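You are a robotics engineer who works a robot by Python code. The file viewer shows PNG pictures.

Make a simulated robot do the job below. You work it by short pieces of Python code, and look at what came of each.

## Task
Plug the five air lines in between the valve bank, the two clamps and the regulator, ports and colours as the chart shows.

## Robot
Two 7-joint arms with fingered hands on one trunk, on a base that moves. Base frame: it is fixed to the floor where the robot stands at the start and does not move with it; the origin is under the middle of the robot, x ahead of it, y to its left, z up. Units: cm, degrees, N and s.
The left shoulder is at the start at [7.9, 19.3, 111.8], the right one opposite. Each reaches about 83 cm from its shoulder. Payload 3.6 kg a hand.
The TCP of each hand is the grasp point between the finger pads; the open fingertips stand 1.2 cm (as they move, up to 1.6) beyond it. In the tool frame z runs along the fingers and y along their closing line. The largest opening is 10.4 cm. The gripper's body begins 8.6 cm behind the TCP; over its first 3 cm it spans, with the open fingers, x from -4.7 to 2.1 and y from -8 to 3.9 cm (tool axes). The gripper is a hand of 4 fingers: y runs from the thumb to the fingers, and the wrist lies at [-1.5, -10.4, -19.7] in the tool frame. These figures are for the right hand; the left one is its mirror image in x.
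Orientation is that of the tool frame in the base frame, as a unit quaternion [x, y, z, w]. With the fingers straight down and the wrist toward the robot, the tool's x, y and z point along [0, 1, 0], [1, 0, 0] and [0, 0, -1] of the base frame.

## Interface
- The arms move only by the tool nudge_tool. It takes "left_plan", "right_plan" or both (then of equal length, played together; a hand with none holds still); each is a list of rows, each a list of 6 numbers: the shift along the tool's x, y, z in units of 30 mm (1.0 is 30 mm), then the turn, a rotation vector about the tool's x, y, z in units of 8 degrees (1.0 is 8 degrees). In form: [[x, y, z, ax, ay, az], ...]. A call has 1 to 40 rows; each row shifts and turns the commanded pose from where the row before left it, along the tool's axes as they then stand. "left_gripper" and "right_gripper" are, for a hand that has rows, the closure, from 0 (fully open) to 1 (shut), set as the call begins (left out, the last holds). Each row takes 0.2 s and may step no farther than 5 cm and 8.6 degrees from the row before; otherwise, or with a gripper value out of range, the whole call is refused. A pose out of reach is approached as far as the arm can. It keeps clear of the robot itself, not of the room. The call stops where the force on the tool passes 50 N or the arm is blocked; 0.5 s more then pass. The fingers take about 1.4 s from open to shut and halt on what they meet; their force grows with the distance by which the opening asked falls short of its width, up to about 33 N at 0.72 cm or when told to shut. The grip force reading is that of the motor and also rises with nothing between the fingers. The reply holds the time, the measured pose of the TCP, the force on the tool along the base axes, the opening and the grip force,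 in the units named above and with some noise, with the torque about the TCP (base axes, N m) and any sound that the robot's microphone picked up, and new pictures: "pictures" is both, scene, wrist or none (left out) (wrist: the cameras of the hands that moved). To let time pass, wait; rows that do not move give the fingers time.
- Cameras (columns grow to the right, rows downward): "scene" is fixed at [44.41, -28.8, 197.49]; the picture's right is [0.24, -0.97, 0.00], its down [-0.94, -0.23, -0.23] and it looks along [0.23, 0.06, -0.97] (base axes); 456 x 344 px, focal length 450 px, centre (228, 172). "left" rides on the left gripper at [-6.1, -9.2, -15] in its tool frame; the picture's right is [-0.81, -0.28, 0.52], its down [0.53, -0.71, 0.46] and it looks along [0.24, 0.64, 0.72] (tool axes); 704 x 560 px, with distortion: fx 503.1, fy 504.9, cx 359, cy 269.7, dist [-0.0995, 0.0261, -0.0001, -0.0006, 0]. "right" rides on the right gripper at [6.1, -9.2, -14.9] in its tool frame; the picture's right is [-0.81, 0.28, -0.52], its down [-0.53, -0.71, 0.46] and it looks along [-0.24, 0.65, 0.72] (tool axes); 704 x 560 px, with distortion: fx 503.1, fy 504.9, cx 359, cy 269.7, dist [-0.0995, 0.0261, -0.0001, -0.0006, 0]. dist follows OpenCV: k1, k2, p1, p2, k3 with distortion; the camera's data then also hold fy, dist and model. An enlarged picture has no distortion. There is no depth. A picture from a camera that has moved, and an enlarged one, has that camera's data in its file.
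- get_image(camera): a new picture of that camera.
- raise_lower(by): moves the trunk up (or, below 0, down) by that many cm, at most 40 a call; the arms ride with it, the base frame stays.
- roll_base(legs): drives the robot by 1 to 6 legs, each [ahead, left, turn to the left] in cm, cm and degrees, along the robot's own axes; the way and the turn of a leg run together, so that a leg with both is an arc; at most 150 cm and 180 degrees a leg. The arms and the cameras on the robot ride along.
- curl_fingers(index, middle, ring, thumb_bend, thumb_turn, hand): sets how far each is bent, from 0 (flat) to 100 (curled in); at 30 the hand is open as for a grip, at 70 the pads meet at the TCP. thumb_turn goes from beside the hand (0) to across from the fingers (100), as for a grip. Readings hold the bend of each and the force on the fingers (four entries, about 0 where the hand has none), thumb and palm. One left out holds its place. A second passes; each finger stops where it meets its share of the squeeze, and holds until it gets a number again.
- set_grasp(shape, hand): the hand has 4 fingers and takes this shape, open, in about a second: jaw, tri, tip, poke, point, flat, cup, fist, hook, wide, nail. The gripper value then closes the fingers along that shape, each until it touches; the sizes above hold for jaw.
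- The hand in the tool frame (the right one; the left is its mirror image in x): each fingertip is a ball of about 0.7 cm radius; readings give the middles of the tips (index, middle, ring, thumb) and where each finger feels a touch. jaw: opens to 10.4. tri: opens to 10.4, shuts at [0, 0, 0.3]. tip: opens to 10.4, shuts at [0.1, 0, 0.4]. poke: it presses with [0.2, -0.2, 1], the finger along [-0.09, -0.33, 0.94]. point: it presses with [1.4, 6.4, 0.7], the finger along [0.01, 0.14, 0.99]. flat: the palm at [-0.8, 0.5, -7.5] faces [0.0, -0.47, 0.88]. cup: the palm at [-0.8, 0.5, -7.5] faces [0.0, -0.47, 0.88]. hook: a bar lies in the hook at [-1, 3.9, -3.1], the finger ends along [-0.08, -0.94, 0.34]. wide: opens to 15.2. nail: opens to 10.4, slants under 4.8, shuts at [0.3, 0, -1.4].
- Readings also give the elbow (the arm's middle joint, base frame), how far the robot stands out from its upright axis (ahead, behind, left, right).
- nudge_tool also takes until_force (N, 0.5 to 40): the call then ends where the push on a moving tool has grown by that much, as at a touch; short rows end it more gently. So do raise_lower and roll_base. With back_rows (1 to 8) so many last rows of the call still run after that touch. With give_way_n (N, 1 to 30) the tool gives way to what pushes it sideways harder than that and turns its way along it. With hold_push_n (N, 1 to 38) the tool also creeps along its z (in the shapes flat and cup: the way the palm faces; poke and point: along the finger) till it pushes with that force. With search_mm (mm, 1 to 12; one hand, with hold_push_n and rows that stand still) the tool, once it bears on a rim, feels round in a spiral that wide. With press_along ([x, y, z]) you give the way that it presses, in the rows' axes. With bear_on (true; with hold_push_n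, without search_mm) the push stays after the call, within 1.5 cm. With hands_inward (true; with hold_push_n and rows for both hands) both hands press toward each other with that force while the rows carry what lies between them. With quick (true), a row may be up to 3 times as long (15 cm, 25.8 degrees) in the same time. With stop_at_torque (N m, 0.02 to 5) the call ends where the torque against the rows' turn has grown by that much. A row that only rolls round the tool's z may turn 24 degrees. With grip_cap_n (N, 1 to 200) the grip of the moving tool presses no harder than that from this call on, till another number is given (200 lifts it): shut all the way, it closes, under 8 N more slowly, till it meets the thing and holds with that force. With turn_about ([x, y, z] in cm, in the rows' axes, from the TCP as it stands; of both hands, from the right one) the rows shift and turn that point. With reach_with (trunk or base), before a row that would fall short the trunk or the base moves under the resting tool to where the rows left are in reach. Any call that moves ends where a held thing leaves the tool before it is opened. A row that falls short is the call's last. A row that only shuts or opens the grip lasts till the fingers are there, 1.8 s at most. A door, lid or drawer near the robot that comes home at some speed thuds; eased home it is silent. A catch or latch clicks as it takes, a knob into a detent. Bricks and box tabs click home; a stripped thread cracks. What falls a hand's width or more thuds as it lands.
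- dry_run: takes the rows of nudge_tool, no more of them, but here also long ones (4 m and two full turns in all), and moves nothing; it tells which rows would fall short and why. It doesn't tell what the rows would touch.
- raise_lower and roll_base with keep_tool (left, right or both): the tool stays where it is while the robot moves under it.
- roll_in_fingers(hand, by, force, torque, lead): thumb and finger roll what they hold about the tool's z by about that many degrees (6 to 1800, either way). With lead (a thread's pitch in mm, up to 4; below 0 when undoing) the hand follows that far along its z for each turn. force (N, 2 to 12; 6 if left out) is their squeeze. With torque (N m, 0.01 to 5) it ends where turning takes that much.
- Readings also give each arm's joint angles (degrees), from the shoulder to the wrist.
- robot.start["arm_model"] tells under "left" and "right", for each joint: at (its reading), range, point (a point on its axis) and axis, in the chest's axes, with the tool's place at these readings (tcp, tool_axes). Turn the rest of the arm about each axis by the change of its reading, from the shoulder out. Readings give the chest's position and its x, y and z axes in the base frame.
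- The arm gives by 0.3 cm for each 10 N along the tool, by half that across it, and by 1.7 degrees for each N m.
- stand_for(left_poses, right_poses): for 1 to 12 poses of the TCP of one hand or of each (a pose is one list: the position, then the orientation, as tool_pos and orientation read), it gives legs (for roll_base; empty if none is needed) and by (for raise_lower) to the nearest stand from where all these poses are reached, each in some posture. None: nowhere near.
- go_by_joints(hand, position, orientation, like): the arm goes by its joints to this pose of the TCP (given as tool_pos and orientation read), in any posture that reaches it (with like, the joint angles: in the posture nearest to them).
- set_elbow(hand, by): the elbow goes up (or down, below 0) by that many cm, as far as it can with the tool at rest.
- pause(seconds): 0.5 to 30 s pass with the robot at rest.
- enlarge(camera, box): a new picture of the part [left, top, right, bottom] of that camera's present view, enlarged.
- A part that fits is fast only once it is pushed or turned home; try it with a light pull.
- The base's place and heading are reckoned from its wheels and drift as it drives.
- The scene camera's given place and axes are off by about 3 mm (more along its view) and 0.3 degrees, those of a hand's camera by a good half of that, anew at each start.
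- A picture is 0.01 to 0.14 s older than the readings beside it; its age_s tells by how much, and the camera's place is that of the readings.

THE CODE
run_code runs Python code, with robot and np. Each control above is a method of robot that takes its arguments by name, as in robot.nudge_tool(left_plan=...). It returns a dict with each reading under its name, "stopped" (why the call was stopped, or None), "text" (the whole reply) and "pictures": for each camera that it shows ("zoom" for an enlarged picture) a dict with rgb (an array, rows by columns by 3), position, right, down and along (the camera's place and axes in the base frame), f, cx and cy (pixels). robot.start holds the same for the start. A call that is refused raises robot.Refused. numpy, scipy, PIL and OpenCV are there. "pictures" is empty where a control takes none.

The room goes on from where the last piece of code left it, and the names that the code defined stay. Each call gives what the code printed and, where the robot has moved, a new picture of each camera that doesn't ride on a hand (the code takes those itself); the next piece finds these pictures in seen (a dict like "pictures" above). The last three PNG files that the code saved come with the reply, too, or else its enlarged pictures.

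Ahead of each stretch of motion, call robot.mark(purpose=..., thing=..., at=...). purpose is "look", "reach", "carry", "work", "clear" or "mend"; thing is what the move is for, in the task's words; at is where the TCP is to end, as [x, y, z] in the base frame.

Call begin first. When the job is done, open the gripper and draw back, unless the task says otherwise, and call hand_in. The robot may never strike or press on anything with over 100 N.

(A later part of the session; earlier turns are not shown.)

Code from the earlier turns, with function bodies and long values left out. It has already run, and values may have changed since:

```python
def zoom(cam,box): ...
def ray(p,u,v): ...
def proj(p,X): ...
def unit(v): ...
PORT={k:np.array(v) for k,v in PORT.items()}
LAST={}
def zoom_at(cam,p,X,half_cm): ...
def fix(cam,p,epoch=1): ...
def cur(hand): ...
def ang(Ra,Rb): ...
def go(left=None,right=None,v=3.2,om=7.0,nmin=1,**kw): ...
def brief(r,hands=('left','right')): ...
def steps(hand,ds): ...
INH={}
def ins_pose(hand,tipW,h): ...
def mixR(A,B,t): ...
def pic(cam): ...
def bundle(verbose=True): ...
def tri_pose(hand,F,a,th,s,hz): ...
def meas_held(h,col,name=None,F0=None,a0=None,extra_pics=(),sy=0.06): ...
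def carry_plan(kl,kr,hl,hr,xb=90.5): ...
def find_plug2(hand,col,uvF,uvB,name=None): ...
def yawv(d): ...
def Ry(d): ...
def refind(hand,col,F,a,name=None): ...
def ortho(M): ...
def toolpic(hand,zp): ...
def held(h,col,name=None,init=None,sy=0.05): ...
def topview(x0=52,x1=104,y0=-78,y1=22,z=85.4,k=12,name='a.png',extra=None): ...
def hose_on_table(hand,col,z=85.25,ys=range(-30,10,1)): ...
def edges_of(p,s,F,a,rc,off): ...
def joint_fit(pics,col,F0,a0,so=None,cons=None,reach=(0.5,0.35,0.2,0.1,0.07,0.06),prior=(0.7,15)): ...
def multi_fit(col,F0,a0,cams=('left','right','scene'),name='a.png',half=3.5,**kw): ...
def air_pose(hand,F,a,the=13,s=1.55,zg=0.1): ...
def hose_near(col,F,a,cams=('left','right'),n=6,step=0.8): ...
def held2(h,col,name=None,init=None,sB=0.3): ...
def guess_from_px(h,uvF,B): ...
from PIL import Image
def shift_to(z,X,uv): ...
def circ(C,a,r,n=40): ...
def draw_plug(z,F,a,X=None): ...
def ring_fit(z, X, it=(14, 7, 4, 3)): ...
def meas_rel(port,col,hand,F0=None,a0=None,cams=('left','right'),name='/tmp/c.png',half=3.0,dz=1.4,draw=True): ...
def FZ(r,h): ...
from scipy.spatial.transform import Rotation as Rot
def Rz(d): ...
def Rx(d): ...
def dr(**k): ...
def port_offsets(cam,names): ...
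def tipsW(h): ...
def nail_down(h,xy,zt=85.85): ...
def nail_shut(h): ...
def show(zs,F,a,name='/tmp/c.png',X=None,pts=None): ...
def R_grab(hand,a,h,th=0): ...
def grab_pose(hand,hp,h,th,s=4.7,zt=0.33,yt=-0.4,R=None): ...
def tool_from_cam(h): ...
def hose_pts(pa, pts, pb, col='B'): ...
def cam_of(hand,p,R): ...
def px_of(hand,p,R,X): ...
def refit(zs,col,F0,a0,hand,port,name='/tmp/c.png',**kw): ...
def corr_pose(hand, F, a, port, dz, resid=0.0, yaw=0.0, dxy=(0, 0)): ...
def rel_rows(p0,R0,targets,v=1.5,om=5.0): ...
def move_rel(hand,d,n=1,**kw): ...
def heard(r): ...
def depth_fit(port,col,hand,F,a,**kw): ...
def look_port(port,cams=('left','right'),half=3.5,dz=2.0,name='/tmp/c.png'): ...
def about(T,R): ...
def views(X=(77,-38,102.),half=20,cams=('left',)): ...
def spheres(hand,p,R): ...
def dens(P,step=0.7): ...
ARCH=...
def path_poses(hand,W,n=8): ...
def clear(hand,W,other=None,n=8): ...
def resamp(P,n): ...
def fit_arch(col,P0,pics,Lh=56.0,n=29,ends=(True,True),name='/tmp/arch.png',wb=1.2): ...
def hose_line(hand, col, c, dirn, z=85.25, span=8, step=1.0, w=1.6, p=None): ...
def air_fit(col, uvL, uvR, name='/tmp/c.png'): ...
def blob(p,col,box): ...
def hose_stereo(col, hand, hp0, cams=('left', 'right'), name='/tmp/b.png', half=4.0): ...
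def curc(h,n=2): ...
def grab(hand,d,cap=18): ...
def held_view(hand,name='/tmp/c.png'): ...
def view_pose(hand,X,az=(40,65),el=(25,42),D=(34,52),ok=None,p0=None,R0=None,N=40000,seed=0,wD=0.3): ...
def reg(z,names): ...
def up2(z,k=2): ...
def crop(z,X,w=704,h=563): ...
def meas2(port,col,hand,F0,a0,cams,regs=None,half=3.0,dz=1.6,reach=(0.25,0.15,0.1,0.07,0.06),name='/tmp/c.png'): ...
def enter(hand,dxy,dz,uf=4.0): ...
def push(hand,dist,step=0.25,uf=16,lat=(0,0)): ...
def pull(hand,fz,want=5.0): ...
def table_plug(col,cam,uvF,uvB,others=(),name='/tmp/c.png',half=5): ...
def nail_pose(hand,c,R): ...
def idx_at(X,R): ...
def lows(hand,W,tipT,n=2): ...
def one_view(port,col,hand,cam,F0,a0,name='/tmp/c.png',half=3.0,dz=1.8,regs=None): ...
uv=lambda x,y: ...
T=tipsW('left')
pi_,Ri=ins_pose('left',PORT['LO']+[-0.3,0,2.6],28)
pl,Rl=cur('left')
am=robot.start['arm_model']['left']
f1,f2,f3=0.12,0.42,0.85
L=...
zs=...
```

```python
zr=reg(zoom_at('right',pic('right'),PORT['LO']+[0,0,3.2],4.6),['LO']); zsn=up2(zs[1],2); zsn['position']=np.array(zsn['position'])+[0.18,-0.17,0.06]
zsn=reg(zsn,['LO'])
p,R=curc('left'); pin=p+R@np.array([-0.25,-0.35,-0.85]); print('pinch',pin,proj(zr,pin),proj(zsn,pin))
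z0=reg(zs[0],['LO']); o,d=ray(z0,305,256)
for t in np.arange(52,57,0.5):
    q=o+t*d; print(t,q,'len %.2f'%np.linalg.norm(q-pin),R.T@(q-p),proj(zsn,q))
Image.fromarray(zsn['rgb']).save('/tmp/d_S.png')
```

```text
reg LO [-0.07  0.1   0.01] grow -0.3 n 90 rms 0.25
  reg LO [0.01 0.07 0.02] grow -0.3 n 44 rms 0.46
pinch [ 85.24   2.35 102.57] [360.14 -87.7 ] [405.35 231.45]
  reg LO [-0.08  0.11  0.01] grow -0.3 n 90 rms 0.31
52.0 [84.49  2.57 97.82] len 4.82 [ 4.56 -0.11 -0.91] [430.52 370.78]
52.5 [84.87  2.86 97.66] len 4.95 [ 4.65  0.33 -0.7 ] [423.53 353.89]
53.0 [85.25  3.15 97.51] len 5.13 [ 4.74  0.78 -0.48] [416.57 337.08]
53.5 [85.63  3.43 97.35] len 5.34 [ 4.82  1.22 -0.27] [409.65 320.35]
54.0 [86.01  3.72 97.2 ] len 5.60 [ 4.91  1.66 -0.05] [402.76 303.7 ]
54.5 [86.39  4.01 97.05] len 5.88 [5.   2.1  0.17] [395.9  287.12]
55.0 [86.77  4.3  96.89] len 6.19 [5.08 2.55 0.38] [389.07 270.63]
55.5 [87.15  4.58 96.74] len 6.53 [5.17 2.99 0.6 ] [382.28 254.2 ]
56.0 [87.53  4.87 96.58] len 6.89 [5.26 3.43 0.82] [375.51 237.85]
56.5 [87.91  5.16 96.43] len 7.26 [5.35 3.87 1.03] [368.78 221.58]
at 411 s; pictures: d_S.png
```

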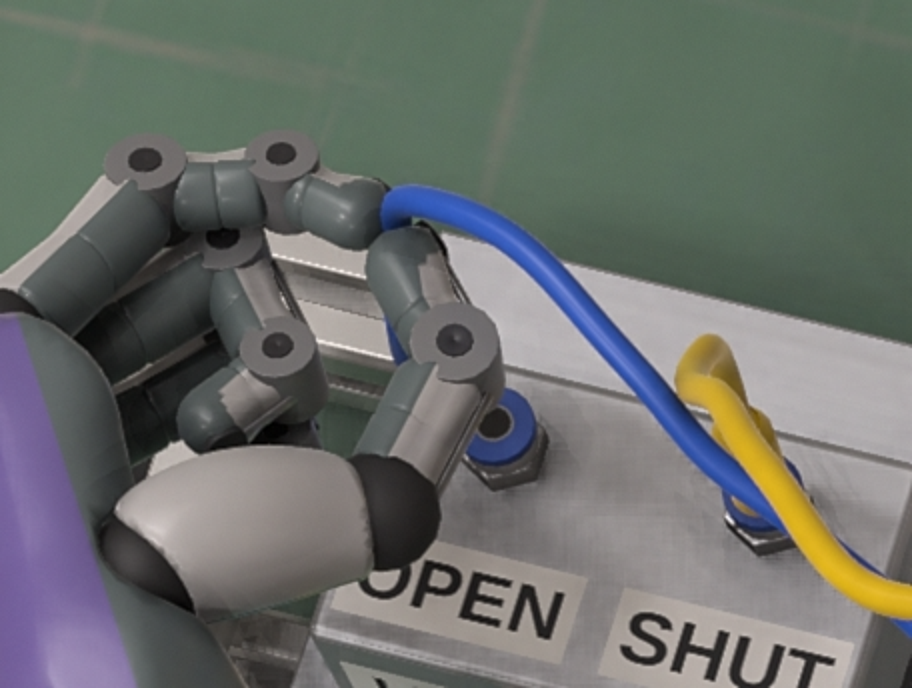

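```python
pr=pic('right'); pl=pic('left'); ps=pic('scene')
W=Image.new('RGB',(704*2,560)); W.paste(Image.fromarray(pl['rgb']),(0,0)); W.paste(Image.fromarray(pr['rgb']),(704,0)); W.save('/tmp/a.png')
Image.fromarray(ps['rgb']).resize((912,688),Image.BICUBIC).save('/tmp/b.png')
zr=reg(zoom_at('right',pr,PORT['LO']+[0,0,3.5],5.5),['LO','LS'])
F0=np.array([84.95,2.9,97.6]); a0=unit([-0.06,0.11,-0.99])
out=joint_fit([zr],'B',F0,a0,so=[1e-3],reach=(0.4,0.25,0.12,0.07,0.06)); F,a=out[0],unit(out[1]); print(F,a,out[5])
show([zr],F,a,'/tmp/c.png',PORT['LO'])
print(tipsW('left'))
```

```text
reg LO [-0.07  0.1   0.  ] grow -0.3 n 90 rms 0.26
  reg LS [ 0.14 -0.51 -0.35] grow -0.3 n 34 rms 0.91
[85.88  3.21 97.22] [-0.05  0.1  -0.99] 7.2
[array([ 85.19,   3.31, 102.67]), array([ 80.77,   4.94, 102.24]), array([ 79.75,   5.11, 100.63]), array([ 84.5 ,   2.01, 102.52])]
at 411 s; pictures: a.png, b.png, c.png
```

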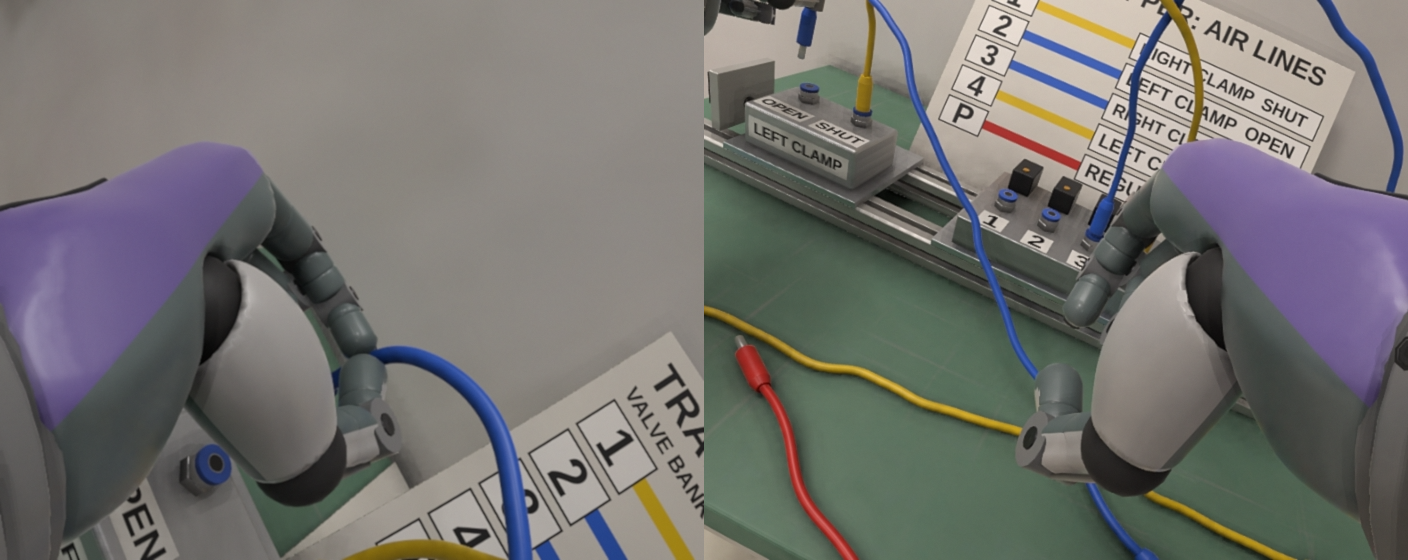

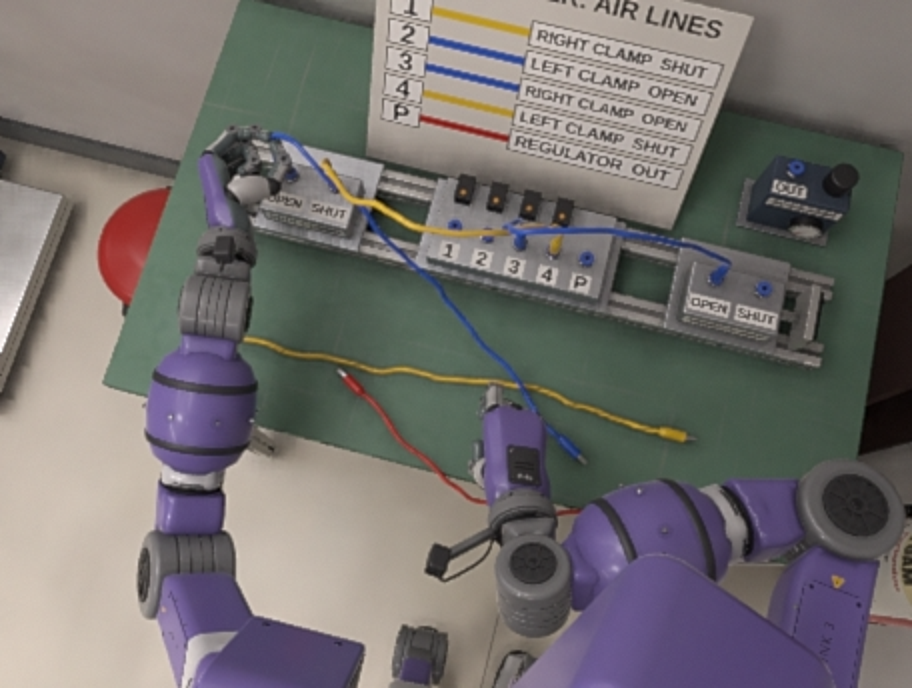

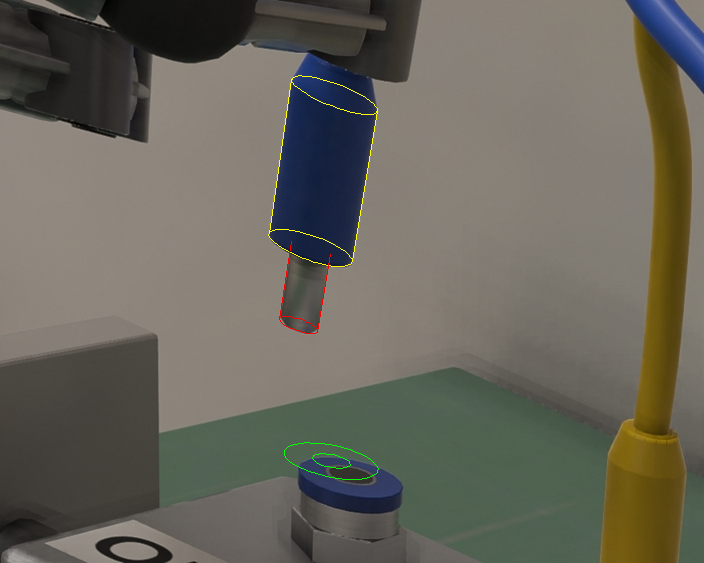

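```python
zr=reg(zoom_at('right',pr,PORT['LO']+[0,0,3.5],5.5),['LO'])
out=joint_fit([zr],'B',F0,a0,so=[1e-3],reach=(0.4,0.25,0.12,0.07,0.06)); F,a=out[0],unit(out[1]); print(F,a,out[5])
zl=zoom('left',[170,300,450,523]); 
zl=reg(zl,['LO'])
show([zl,zr],F,a,'/tmp/c.png',PORT['LO'])
Image.fromarray(zl['rgb']).save('/tmp/a.png')
c=np.array(zr['position']); print(c,unit(F-c))
```

```text
reg LO [-0.07  0.1   0.  ] grow -0.3 n 90 rms 0.25
[85.77  3.51 97.4 ] [-0.06  0.1  -0.99] 6.3
  reg LO [-0.07  0.29 -0.05] grow -0.0 n 83 rms 0.57
[ 45.08 -27.31 113.86] [ 0.76  0.57 -0.31]
at 411 s; pictures: c.png, a.png
```

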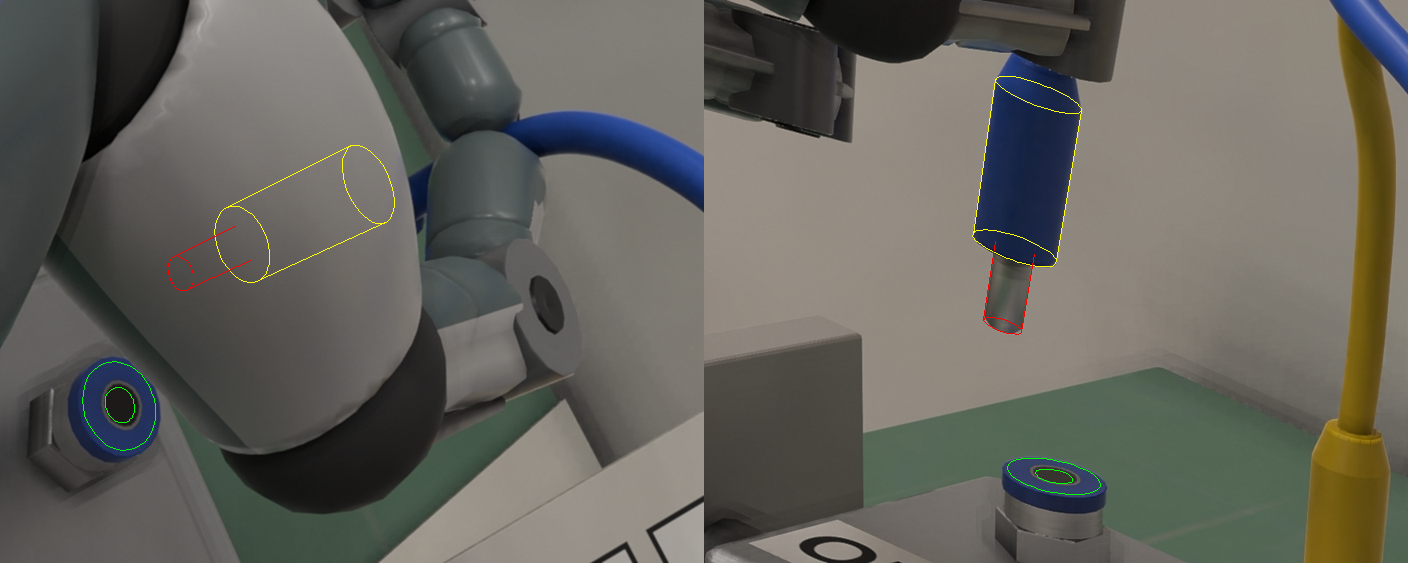

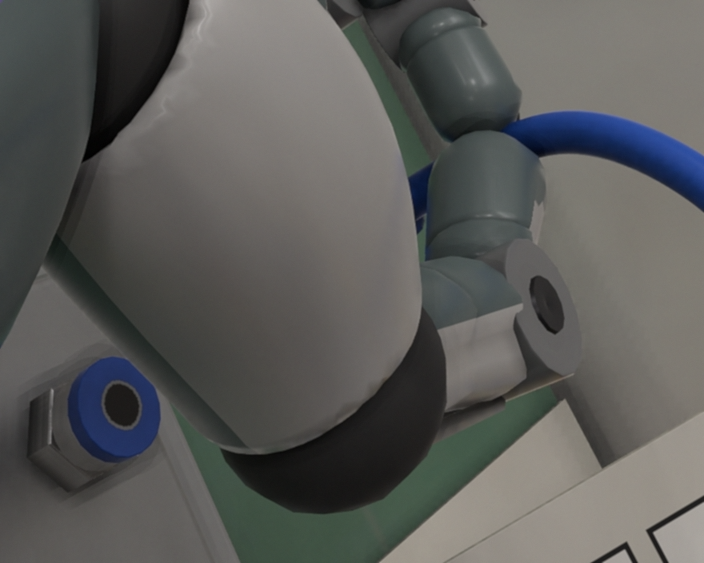

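```python
c=np.array(zr['position']); d=unit(F-c)
# slide along the right camera's ray till the hose meets the sliver in the left view
best=None
for t in np.arange(-1.5,0.5,0.02):
    Ft=F+t*d; Q=np.array([proj(zl,Ft-s*a) for s in np.arange(3.4,5.2,0.05)]); e=np.linalg.norm(Q-[417,190],axis=1).min()
    if best is None or e<best[0]: best=(e,t,Ft)
print(best); F1=best[2]; a1=a.copy()
(p0,R0),(p1,R1),(Fp,ap)=corr_pose('left',F1,a1,'LO',1.0)
print(p1-p0,ang(R0,R1))
robot.mark(purpose='carry',thing='second blue air line, plug to LEFT CLAMP OPEN',at=[float(x) for x in p1])
r=robot.nudge_tool(left_plan=rel_rows(p0,R0,[(p1,R1)],v=0.6,om=2.5),until_force=4); brief(r,('left',))
zB=reg(zoom_at('right',pic('right'),PORT['LO']+[0,0,2.6],4.2),['LO'])
out=joint_fit([zB],'B',Fp,ap,so=[1e-3],reach=(0.4,0.25,0.12,0.07,0.06)); F,a=out[0],unit(out[1]); print(F,a,out[5],'tip-hole',F+1.4*a-PORT['LO'])
zl=zoom('left',[170,300,450,523])
show([zl,zB],F,a,'/tmp/c.png',PORT['LO'])
```

```text
(np.float64(1.2025646290274181), np.float64(-0.7599999999999993), array([85.19,  3.08, 97.63]))
[-0.16 -0.36 -1.24] 6.56246436362853
stopped: None t 411.7 []
  left [85.98, 1.94, 100.91] [0.131, 0.712, -0.219, 0.654] F [0.1, 0.4, -0.9]  T [0.03, -0.02, 0.01] open 0.01 grip 9.0 q [36.5, 29.7, 7.4, 91.0, 22.7, -24.2, 100.1] elb [35.78, -1.8, 95.96]
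  reg LO [-0.07  0.09  0.  ] grow -0.3 n 90 rms 0.32
[85.71  2.72 96.15] [ 0.01  0.01 -1.  ] 3.2 tip-hole [0.41 0.47 0.86]
at 412 s; pictures: scene, c.png
```

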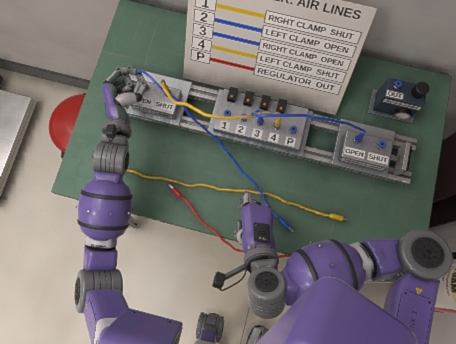

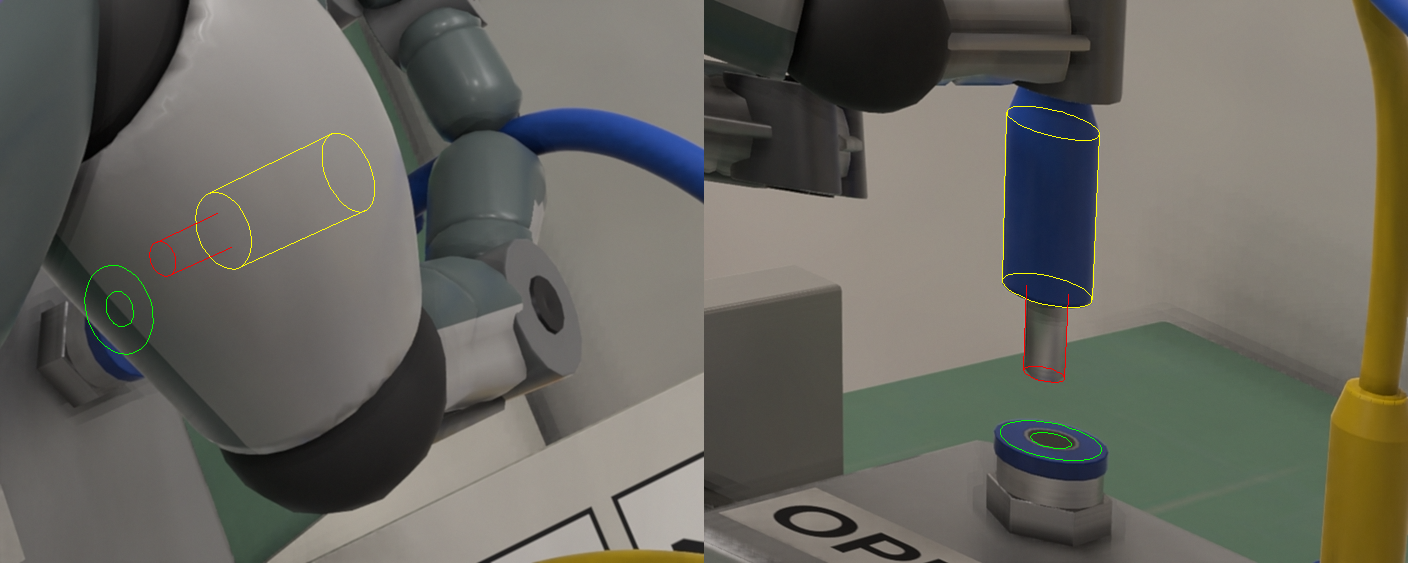

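```python
FB,aB=F.copy(),a.copy()
cands=view_pose('right',PORT['LO']+[0,0,1],az=(60,68),el=(13,24),D=(62,82),ok=lambda P:(P[:,1]<-54)&(P[:,0]<69)&(P[:,2]>99),wD=0.15)
for p_,R_ in cands[:5]:
    print(p_,Rot.from_matrix(R_).as_quat(),[ (n,np.round(np.r_[px_of('right',p_,R_,PORT[n])[0],px_of('right',p_,R_,PORT[n])[1:]])) for n in('LO','2','3')])
    clear('right',[(p_,R_)]); dr(right=[(p_,R_)])
```

```text
44.0 [ 63.19 -54.09 106.05] [-0.01  0.48 -0.88] [62. 20. 75. 90. 78.]
44.9 [ 63.12 -54.16 102.48] [ 0.19  0.6  -0.78] [ 61.  14.  75.  92. 160.]
44.9 [ 63.1  -54.09 101.2 ] [ 0.04  0.59 -0.81] [ 62.  14.  75. 123. 115.]
44.9 [ 63.88 -54.   102.  ] [ 0.09  0.47 -0.88] [ 62.  15.  74. 134.  75.]
44.9 [ 60.36 -54.04 100.47] [-0.09  0.66 -0.75] [ 62.  15.  75.  97. 100.]
[ 63.19 -54.09 106.05] [ 0.52  0.82  0.21 -0.14] [('LO', array([92., 86., 62., 20., 75.])), ('2', array([221., 181.,  49.,  30.,  55.])), ('3', array([249., 198.,  46.,  31.,  53.]))]
CLEAR right {'B1': (14.2, 'midK', 0.62, [80.0, -41.0, 111.0]), 'Y2': (15.3, 'idxK', 0.12, [77.0, -25.0, 112.0]), 'left': (26.7, 'index', 0.12, [64.0, 2.0, 102.0])}
DRY: right hand would fall short: row 4, 5, 6, 7, 8, 9, 10, 11, 12 (row 4: joint 4 at its end (1 is at the shoulder); short by 2.8 cm and 2.0 degrees; another posture of the arm reaches the last pose; with reach_with the robot looks for a place from which the rows are in reach)
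[ 63.12 -54.16 102.48] [ 0.48  0.81  0.33 -0.08] [('LO', array([ 92., 168.,  61.,  14.,  76.])), ('2', array([213., 243.,  48.,  21.,  55.])), ('3', array([240., 257.,  45.,  22.,  52.]))]
CLEAR right {'B1': (15.3, 'midK', 0.62, [81.0, -42.0, 110.0]), 'Y2': (15.5, 'idxK', 0.12, [77.0, -25.0, 112.0]), 'left': (26.7, 'index', 0.12, [64.0, 2.0, 102.0])}
DRY: right hand would fall short: row 3, 4, 5, 6, 7, 8, 9, 10, 11, 12 (row 3: joint 4 at its end (1 is at the shoulder); short by 0.3 cm and 0.0 degrees; another posture of the arm reaches the last pose; with reach_with the robot looks for a place from which the rows are in reach)
[ 63.1  -54.09 101.2 ] [ 0.48  0.82  0.28 -0.13] [('LO', array([124., 123.,  62.,  15.,  75.])), ('2', array([243., 196.,  50.,  22.,  54.])), ('3', array([270., 210.,  47.,  24.,  51.]))]
CLEAR right {'B1': (15.2, 'midK', 0.62, [81.0, -42.0, 109.0]), 'Y2': (15.5, 'idxK', 0.12, [77.0, -25.0, 112.0]), 'left': (26.7, 'index', 0.12, [64.0, 2.0, 102.0])}
DRY: right hand would fall short: row 4, 5, 6, 7, 8, 9, 10, 11, 12 (row 4: joint 4 at its end (1 is at the shoulder); short by 3.0 cm and 3.0 degrees; another posture of the arm reaches the last pose; with reach_with the robot looks for a place from which the rows are in reach)
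[ 63.88 -54.   102.  ] [ 0.45  0.86  0.24 -0.07] [('LO', array([134.,  83.,  62.,  16.,  74.])), ('2', array([244., 181.,  49.,  23.,  54.])), ('3', array([269., 199.,  46.,  25.,  51.]))]
CLEAR right {'B1': (14.6, 'midK', 0.62, [81.0, -42.0, 110.0]), 'Y2': (15.4, 'idxK', 0.12, [77.0, -25.0, 112.0]), 'left': (26.6, 'index', 0.12, [64.0, 2.0, 102.0])}
DRY: right hand would fall short: row 4, 5, 6, 7, 8, 9, 10, 11, 12 (row 4: joint 4 at its end (1 is at the shoulder); short by 2.6 cm and 3.0 degrees; another posture of the arm reaches the last pose; with reach_with the robot looks for a place from which the rows are in reach)
[ 60.36 -54.04 100.47] [ 0.55  0.76  0.26 -0.24] [('LO', array([100., 108.,  62.,  16.,  76.])), ('2', array([238., 155.,  50.,  23.,  55.])), ('3', array([268., 162.,  47.,  25.,  52.]))]
CLEAR right {'B1': (15.8, 'idxK', 0.12, [77.0, -27.0, 113.0]), 'Y2': (15.8, 'idxK', 0.12, [77.0, -25.0, 112.0]), 'left': (26.7, 'index', 0.12, [64.0, 2.0, 102.0])}
DRY: right hand would fall short: row 4, 5, 6, 7, 8, 9, 10, 11, 12 (row 4: joint 4 at its end (1 is at the shoulder); short by 3.1 cm and 3.0 degrees; another posture of the arm reaches the last pose; with reach_with the robot looks for a place from which the rows are in reach)
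at 412 s; pictures: scene
```

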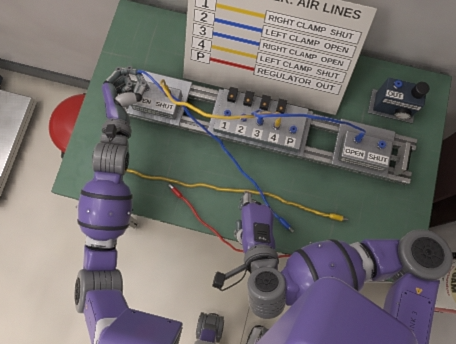

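```python
print(LAST['right_joint angles'],LAST['right_elbow'],{k:v for k,v in LAST.items() if 'chest' in k})
cands=view_pose('right',PORT['LO']+[0,0,1],az=(62,72),el=(13,24),D=(62,82),ok=lambda P:(P[:,1]<-54)&(P[:,0]>69)&(P[:,0]<73)&(P[:,2]>97),wD=0.15)
p0,R0=cur('right')
for p_,R_ in cands[:5]:
    print(p_,Rot.from_matrix(R_).as_quat(),'wrist',p_+R_@[-1.5,-10.4,-19.7],[ (n,np.round(np.r_[px_of('right',p_,R_,PORT[n])[0],px_of('right',p_,R_,PORT[n])[1:]])) for n in('LO','2','3')])
    Wp=[(np.array([66,-38,100.5]),mixR(R0,R_,0.4)),(p_,R_)]
    clear('right',Wp); dr(right=Wp)
```

```text
[98.6, 16.1, -92.0, 137.8, 19.8, -102.9, 110.7] [56.18, -62.16, 113.21] {'chest position': [24.67, -37.05, 122.17], 'chest axes': [[0.9144, -0.0067, -0.4048], [0.0073, 1.0, 0.0], [0.4048, -0.0029, 0.9144]]}
46.3 [ 69.21 -54.02 101.45] [ 0.02  0.54 -0.84] [67. 15. 72. 95. 92.]
47.6 [ 70.71 -54.54 103.41] [ 0.09  0.45 -0.89] [67. 17. 72. 89. 70.]
47.7 [ 69.04 -54.01 104.96] [ 0.06  0.65 -0.76] [ 67.  16.  74. 107. 192.]
47.8 [ 70.17 -54.26 104.16] [-0.18  0.55 -0.82] [70. 19. 72. 90. 86.]
47.9 [ 69.18 -54.55 102.46] [-0.03  0.6  -0.8 ] [ 68.  16.  74. 117. 131.]
[ 69.21 -54.02 101.45] [ 0.46  0.84  0.25 -0.13] wrist [ 60.91 -70.34 114.23] [('LO', array([ 96., 101.,  67.,  16.,  73.])), ('2', array([207., 192.,  56.,  25.,  51.])), ('3', array([233., 210.,  53.,  26.,  48.]))]
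CLEAR right {'B1': (9.6, 'midK', 1.5, [82.0, -45.0, 107.0]), 'Y2': (13.4, 'idxK', 1.0, [81.0, -29.0, 108.0]), 'left': (24.7, 'index', 0.12, [64.0, 2.0, 102.0])}
DRY: every row is in reach
[ 70.71 -54.54 103.41] [ 0.44  0.87  0.23 -0.06] wrist [ 61.62 -69.8  116.95] [('LO', array([89., 79., 67., 17., 72.])), ('2', array([187., 191.,  56.,  27.,  51.])), ('3', array([211., 213.,  53.,  28.,  48.]))]
CLEAR right {'B1': (8.8, 'midK', 1.5, [81.0, -44.0, 108.0]), 'Y2': (13.4, 'idxK', 1.0, [81.0, -29.0, 108.0]), 'left': (24.7, 'index', 0.12, [64.0, 2.0, 102.0])}
DRY: every row is in reach
[ 69.04 -54.01 104.96] [ 0.45  0.82  0.32 -0.14] wrist [ 60.15 -71.92 114.89] [('LO', array([108., 199.,  67.,  17.,  75.])), ('2', array([213., 277.,  56.,  26.,  53.])), ('3', array([238., 292.,  54.,  27.,  50.]))]
CLEAR right {'B1': (9.6, 'midK', 1.38, [81.0, -43.0, 109.0]), 'Y2': (13.6, 'idxK', 0.88, [80.0, -29.0, 109.0]), 'left': (24.7, 'index', 0.12, [64.0, 2.0, 102.0])}
DRY: every row is in reach
[ 70.17 -54.26 104.16] [ 0.5   0.81  0.2  -0.23] wrist [ 64.99 -70.58 118.49] [('LO', array([93., 94., 70., 20., 73.])), ('2', array([212., 182.,  61.,  31.,  51.])), ('3', array([239., 199.,  58.,  33.,  48.]))]
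CLEAR right {'B1': (8.5, 'midK', 1.5, [82.0, -45.0, 107.0]), 'Y2': (13.2, 'idxK', 1.0, [81.0, -30.0, 108.0]), 'left': (24.7, 'index', 0.12, [64.0, 2.0, 102.0])}
DRY: every row is in reach
[ 69.18 -54.55 102.46] [ 0.45  0.83  0.27 -0.16] wrist [ 61.83 -72.04 114.24] [('LO', array([118., 138.,  68.,  16.,  74.])), ('2', array([222., 218.,  58.,  25.,  52.])), ('3', array([246., 233.,  55.,  27.,  49.]))]
CLEAR right {'B1': (9.5, 'midK', 1.5, [82.0, -45.0, 107.0]), 'Y2': (13.4, 'idxK', 1.0, [81.0, -29.0, 108.0]), 'left': (24.7, 'index', 0.12, [64.0, 2.0, 102.0])}
DRY: every row is in reach
at 412 s; pictures: scene
```

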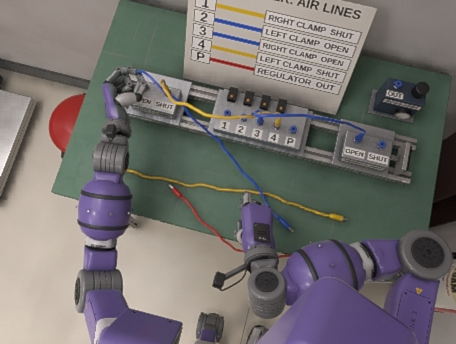

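```python
pr=pic('right'); pl=pic('left'); ps=pic('scene')
zs1=fix('scene',zoom('scene',[90,50,330,231]))
g=np.array([[85.3,2.3,99.6],[85.3,2.2,103],[84,-2,105],[81,-8,101],[77,-15,94],[72,-24,88],[67.4,-32,85.8],[62.3,-37.5,85.4]])
B2=fit_arch('B',g,[pr,zs1,pl],ends=(True,False),name='/tmp/a.png')
print(np.round(B2,1))
for p_,R_ in cands[:5]:
    c=cam_of('right',p_,R_); 
    for nm,A in (('B2',dens(B2) if 'dens' in globals() else B2),('Y2',ARCH['Y2']),('B1',ARCH['B1'])):
        out=[]
        for X in (PORT['LO'],PORT['LO']+[0,0,1.5],PORT['LO']+[0,0,4]):
            d=unit(X-c['position']); V=A-c['position']; t=V@d; e=np.linalg.norm(V-t[:,None]*d,axis=1); e[t>np.linalg.norm(X-c['position'])-4]=99; out.append(round(e.min(),1))
        print(nm,out,end='; ')
    print(c['position'])
```

```text
[[ 85.3   2.3  99.6]
 [ 85.3   2.2 101.6]
 [ 84.9   1.5 103.5]
 [ 84.1   0.2 104.7]
 [ 83.2  -1.5 105.3]
 [ 82.2  -3.3 105.1]
 [ 81.3  -5.  104.5]
 [ 80.8  -6.8 103.7]
 [ 80.2  -8.5 102.8]
 [ 79.5 -10.  101.7]
 [ 78.7 -11.4 100.4]
 [ 78.  -12.8  99.1]
 [ 77.4 -14.3  97.9]
 [ 76.8 -15.8  96.6]
 [ 76.3 -17.3  95.5]
 [ 75.7 -18.9  94.3]
 [ 74.9 -20.3  93. ]
 [ 74.  -21.6  91.8]
 [ 73.  -23.   90.7]
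 [ 72.1 -24.5  89.7]
 [ 71.1 -26.   88.8]
 [ 70.1 -27.6  88. ]
 [ 69.1 -29.3  87.4]
 [ 67.9 -30.9  86.9]
 [ 66.6 -32.3  86.4]
 [ 65.3 -33.8  86. ]
 [ 64.  -35.3  85.7]
 [ 62.8 -36.9  85.5]
 [ 61.6 -38.5  85.3]]
B2 [np.float64(0.8), np.float64(0.8), np.float64(0.6)]; Y2 [np.float64(2.2), np.float64(2.2), np.float64(2.0)]; B1 [np.float64(7.4), np.float64(7.0), np.float64(6.3)]; [ 57.91 -61.8  113.95]
B2 [np.float64(0.9), np.float64(0.8), np.float64(0.6)]; Y2 [np.float64(2.2), np.float64(2.2), np.float64(1.9)]; B1 [np.float64(6.9), np.float64(6.5), np.float64(5.9)]; [ 58.42 -61.46 115.48]
B2 [np.float64(0.8), np.float64(0.7), np.float64(0.6)]; Y2 [np.float64(2.2), np.float64(2.2), np.float64(2.0)]; B1 [np.float64(7.2), np.float64(6.8), np.float64(6.1)]; [ 57.19 -63.4  115.71]
B2 [np.float64(1.7), np.float64(1.5), np.float64(1.3)]; Y2 [np.float64(1.9), np.float64(1.8), np.float64(1.6)]; B1 [np.float64(4.8), np.float64(4.4), np.float64(3.8)]; [ 62.23 -61.97 119.05]
B2 [np.float64(1.1), np.float64(1.0), np.float64(0.8)]; Y2 [np.float64(2.1), np.float64(2.1), np.float64(1.9)]; B1 [np.float64(6.9), np.float64(6.4), np.float64(5.7)]; [ 58.62 -63.59 114.75]
at 412 s; pictures: a.png
```

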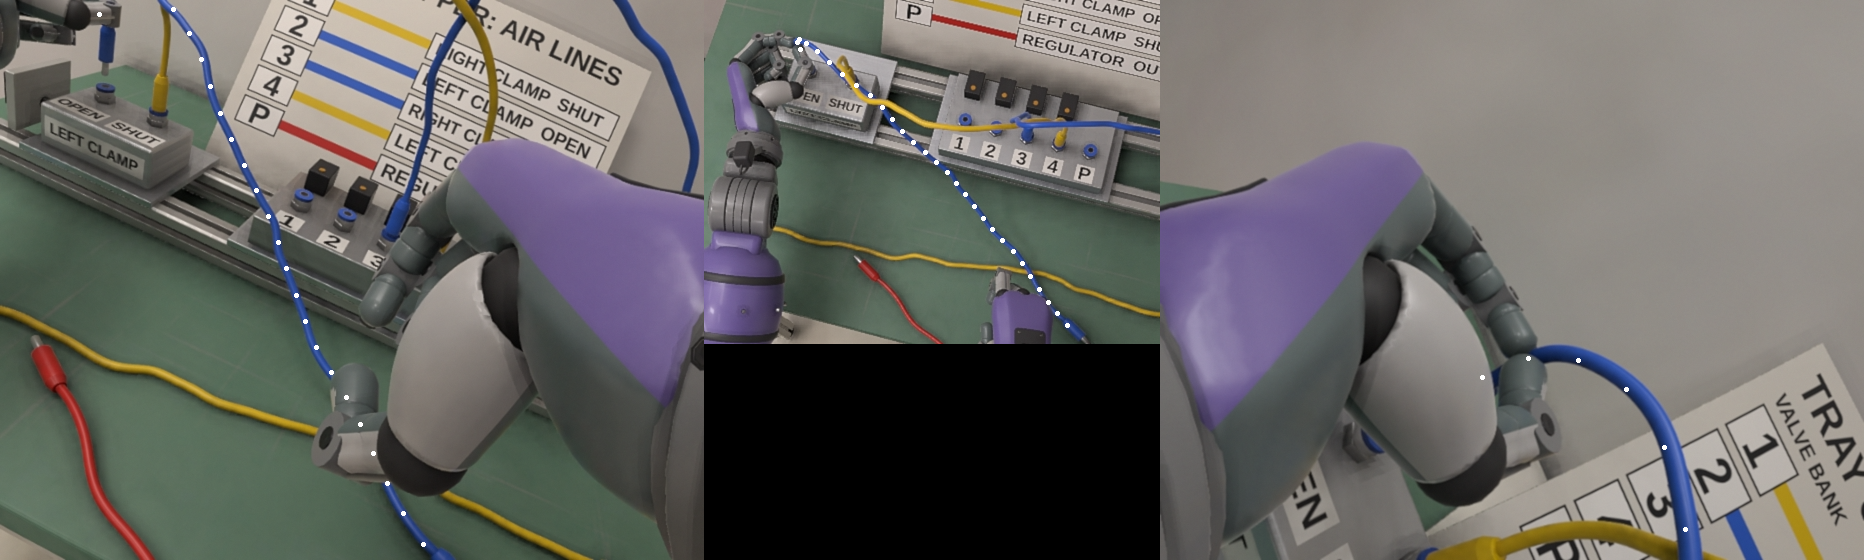

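```python
ARCH['B2']=B2
p_,R_=cands[3]; p0,R0=cur('right'); Wp=[(np.array([66,-38,101.5]),mixR(R0,R_,0.4)),(p_,R_)]
clear('right',Wp)
if dr(right=Wp):
    robot.mark(purpose='clear',thing='right hand out of the lane, to where it sees the left clamp from the side',at=[float(x) for x in p_])
    r=go(right=Wp)
    pr=pic('right')
    zA=reg(zoom_at('right',pr,PORT['LO']+[0,0,2.0],4.2),['LO'])
    F,a=refit([zB,zA],'B',FB-0.5*unit(FB-zB['position']),aB,'left','LO',reach=(0.3,0.2,0.12,0.08,0.06))
    Image.fromarray(pr['rgb']).save('/tmp/a.png')
```

```text
CLEAR right {'B1': (8.4, 'midK', 1.5, [82.0, -44.0, 107.0]), 'Y2': (13.0, 'idxK', 1.0, [81.0, -29.0, 108.0]), 'B2': (13.8, 'middle', 0.5, [67.0, -32.0, 86.0]), 'left': (24.7, 'index', 0.12, [64.0, 2.0, 102.0])}
DRY: every row is in reach
stopped: None t 414.8 []
  right [70.01, -54.4, 104.22] [0.501, 0.81, 0.197, -0.231] F [0.0, 0.2, 0.2]  T [0.04, 0.01, 0.0] open 1.95 grip 0.0 q [103.4, 70.2, -82.7, 105.5, 116.3, -42.1, 6.5] elb [39.37, -84.72, 119.45]
   right err [-0.16 -0.14  0.06] 0.4 rows 13
  reg LO [-0.12  0.07  0.06] grow -0.3 n 89 rms 0.28
tip-hole [-0.28  0.    1.16] axis [ 0.02  0.03 -1.  ] tilt 2.1 cost 33.9 inhand [ 4.67  0.57 -0.62] [0.98 0.18 0.05]
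at 415 s; pictures: scene, c.png, a.png
```

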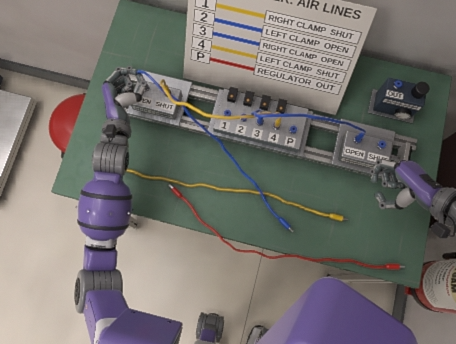

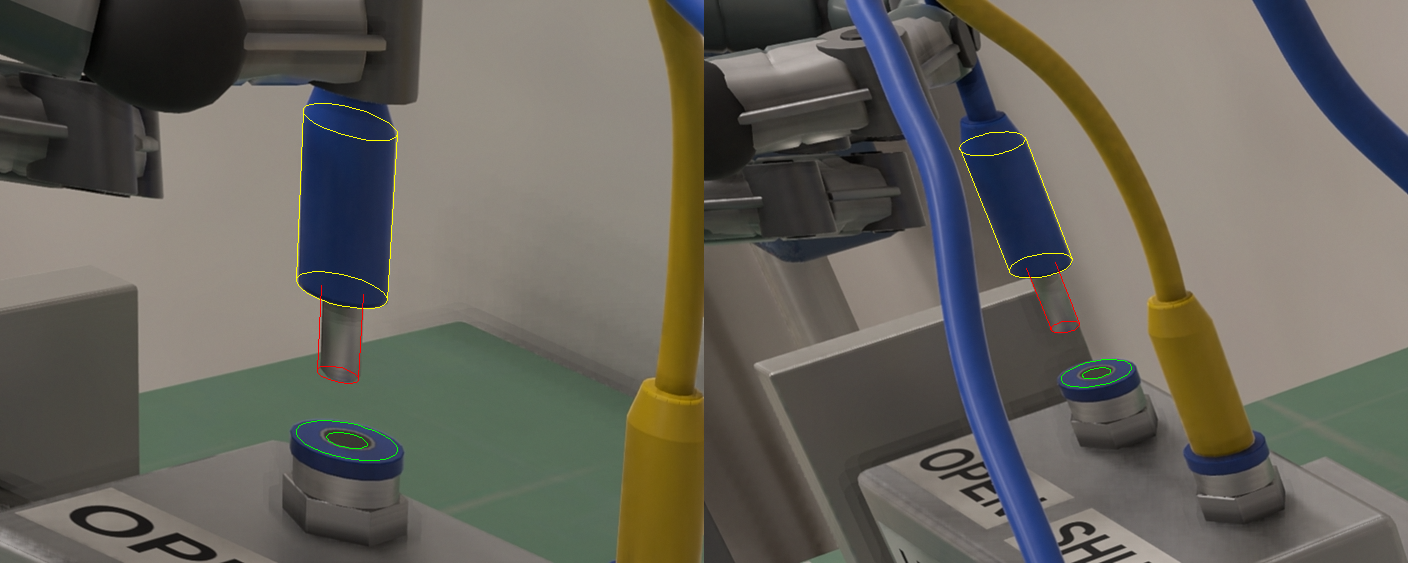

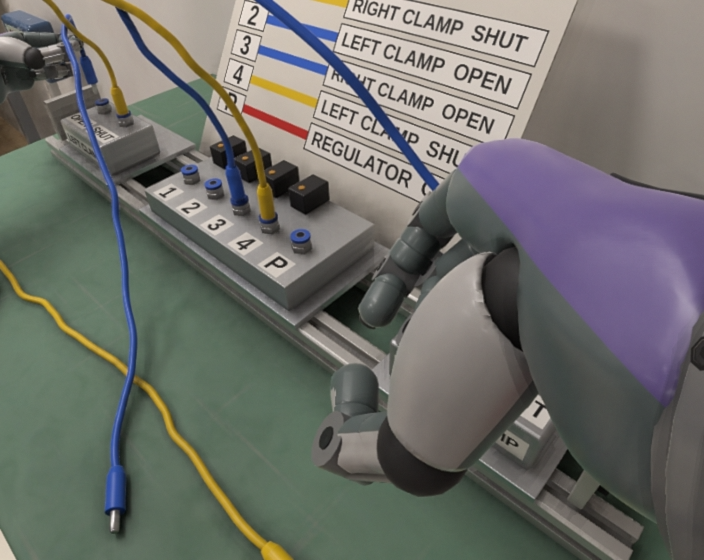

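```python
robot.mark(purpose='work',thing='second blue air line, plug into LEFT CLAMP OPEN',at=[86.26,1.94,97.9])
dv=np.array([0.28,0.0,-0.8]); r=move_rel('left',dv,2,until_force=3); brief(r,('left',))
F2,a2=one_view('LO','B','left','right',F+dv,a,half=3.0)
```

```text
stopped: None t 415.5 []
  left [86.26, 1.89, 100.17] [0.131, 0.712, -0.219, 0.654] F [0.1, -0.3, -0.6]  T [0.05, -0.02, 0.0] open 0.01 grip 8.7 q [36.9, 29.4, 6.7, 89.2, 22.8, -22.8, 99.7] elb [35.51, -2.13, 95.84]
  reg LO [-0.14  0.07  0.05] grow -0.4 n 81 rms 0.30
pred tip-hole [0.   0.   0.36] seen [ 0.05 -0.    0.4 ] axis [ 0.02  0.05 -1.  ]
at 416 s; pictures: scene, c.png
```

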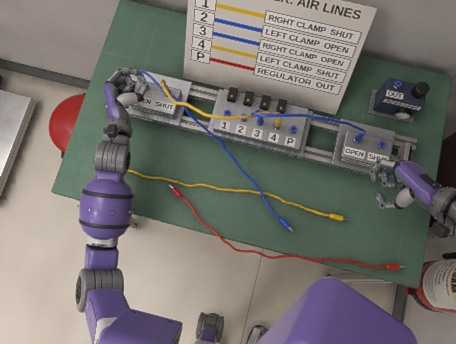

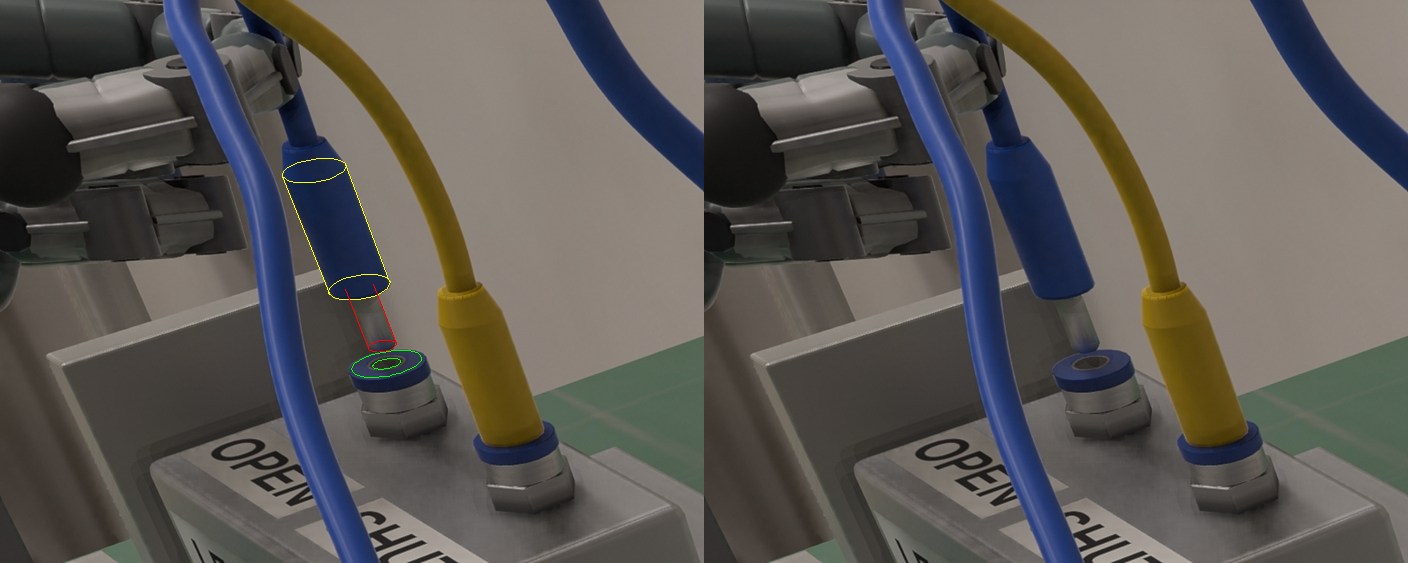

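```python
r,mv=enter('left',(-0.04,0.02),0.4)
zs=look_port('LO',('right',),half=3.5,dz=2.2)
```

```text
stopped: stopped in row 6 (left hand): the force on the tool changed by as much as was asked; the commanded pose now lies on the row's line, as far along as the tool got t 417.4 []
  left [86.15, 1.94, 99.27] [0.131, 0.713, -0.219, 0.654] F [-0.5, 0.2, -1.4]  T [-0.02, -0.03, -0.02] open 0.01 grip 15.5 q [36.5, 28.9, 6.6, 88.2, 22.8, -21.3, 99.1] elb [35.46, -2.44, 95.74]
[[-0.37, 0.38, -1.41], [0.8, -0.21, -5.95], [2.56, -0.4, -6.68], [-0.29, -0.99, -1.4]] [0.0, 0.1, 0.0, 0.1, 0.1, 0.0]
moved [-0.02 -0.11 -0.86]
at 417 s; pictures: scene, c.png
```

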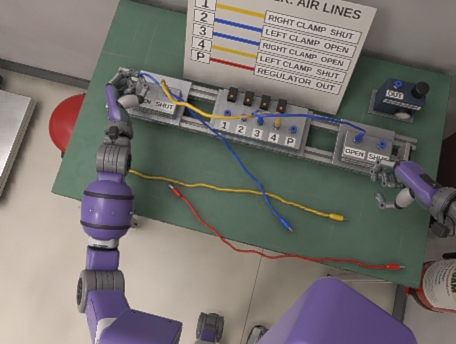

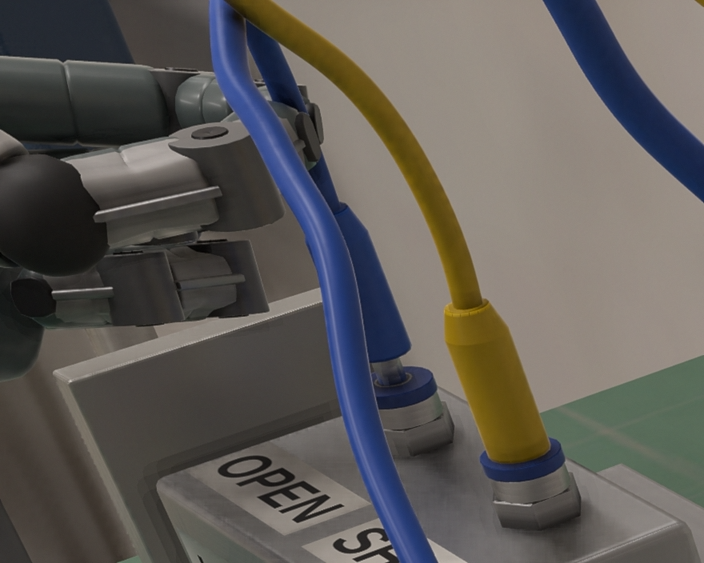

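```python
zl=zoom('left',[260,270,480,445]); z2=reg(zoom_at('right',pic('right'),PORT['LO']+[0,0,3.2],3.5),['LO'])
W=Image.new('RGB',(704*2,563)); W.paste(Image.fromarray(zl['rgb']),(0,0)); W.paste(draw_plug(z2,PORT['LO']+[0,0,0.7],np.array([0,0,-1.]),PORT['LO']),(704,0)); W.save('/tmp/a.png')
print(r['text'])
```

```text
reg LO [-0.13  0.06  0.04] grow -0.3 n 53 rms 0.27
clock: 417.4
left_tool_pos: [86.15, 1.94, 99.27]
left_orientation: [0.131, 0.713, -0.219, 0.654]
left_contact_force: [-0.5, 0.2, -1.4]
left_torque: [-0.02, -0.03, -0.02]
left_opening: 0.01
left_finger_force: 15.5
left_shape: nail
left_bend: [76.0, 100.0, 100.0, 50.0, 100.0]
left_finger forces: [0.0, 0.1, 0.0, 0.1, 0.1, 0.0]
left_fingertips: [[-0.37, 0.38, -1.41], [0.8, -0.21, -5.95], [2.56, -0.4, -6.68], [-0.29, -0.99, -1.4]]
left_joint angles: [36.5, 28.9, 6.6, 88.2, 22.8, -21.3, 99.1]
left_elbow: [35.46, -2.44, 95.74]
right_tool_pos: [70.01, -54.36, 104.19]
right_orientation: [0.501, 0.81, 0.197, -0.231]
right_contact_force: [0.1, -0.5, 0.1]
right_torque: [0.01, -0.03, -0.02]
right_opening: 1.95
right_finger_force: 0.0
right_shape: nail
right_bend: [72.0, 93.0, 95.0, 50.0, 100.0]
right_finger forces: [0.1, 0.1, 0.0, 0.0, 0.0, 0.0]
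right_fingertips: [[0.33, 1.69, -1.36], [-0.82, -0.46, -4.65], [-2.53, -0.71, -5.4], [0.14, -1.68, -1.45]]
right_joint angles: [103.4, 70.1, -82.7, 105.6, 116.2, -42.1, 6.6]
right_elbow: [39.37, -84.72, 119.45]
left joints allow a turn about the tool's z of: [90.0, -130.0]
trunk travel left (down, up): [-44.5, 9.1]
robot x, y, heading: [20.39, -36.79, -0.6]
stands out: [66.0, 26.0, 47.1, 54.3]
chest position: [24.67, -37.05, 122.19]
chest axes: [[0.9145, -0.0067, -0.4044], [0.0073, 1.0, 0.0], [0.4044, -0.0029, 0.9146]]
stops so far: 1, the hardest at 52 N
stopped in row 6 (left hand): the force on the tool changed by as much as was asked; the commanded pose now lies on the row's line, as far along as the tool got
at 417 s; pictures: a.png
```

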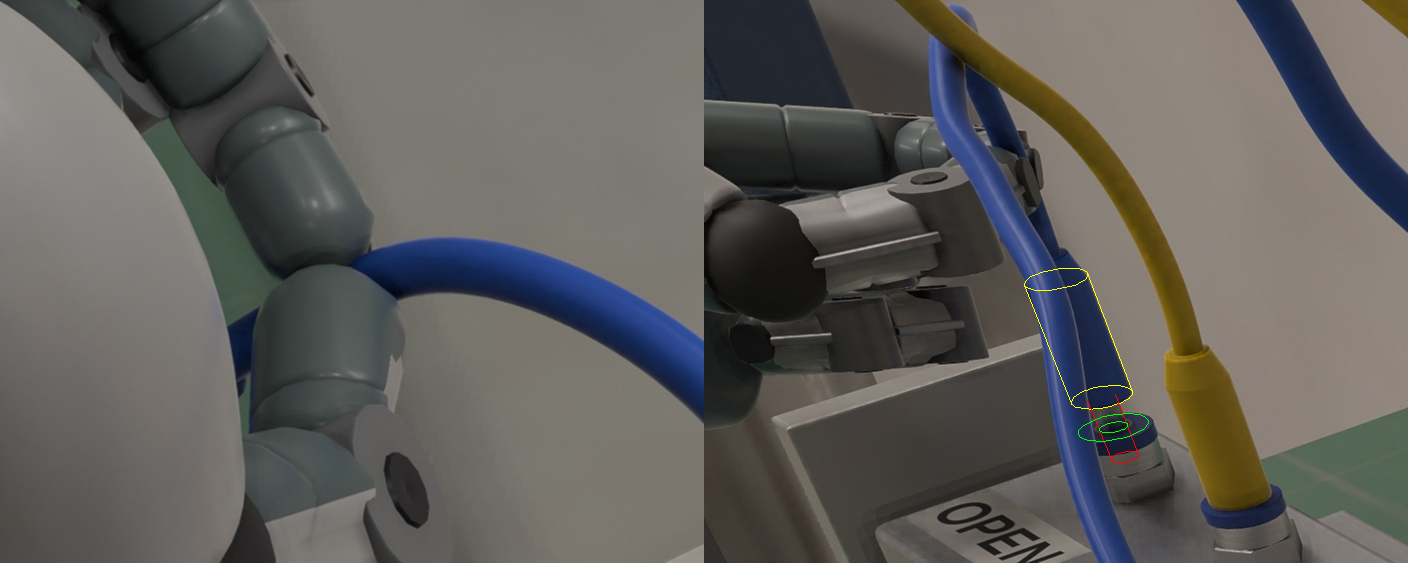

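```python
r=push('left',1.75); print(heard(r))
zs=look_port('LO',('right',),half=3.5,dz=2.6)
```

```text
stopped: None t 419.3 ['heard: snap']
  left [86.28, 1.99, 98.11] [0.133, 0.709, -0.217, 0.658] F [-0.2, 0.4, 10.0] [0.48, 0.29, 10.68] T [0.07, 0.09, -0.01] open 0.01 grip 20.3 q [36.4, 28.8, 5.9, 85.8, 23.3, -18.2, 98.4] elb [35.71, -2.52, 95.27]
[[-0.37, 0.38, -1.41], [0.8, -0.21, -5.95], [2.56, -0.4, -6.68], [-0.29, -0.99, -1.4]] [0.0, 0.0, 0.1, 0.0, 0.0, 0.0]
['heard: snap']
at 419 s; pictures: scene, c.png
```

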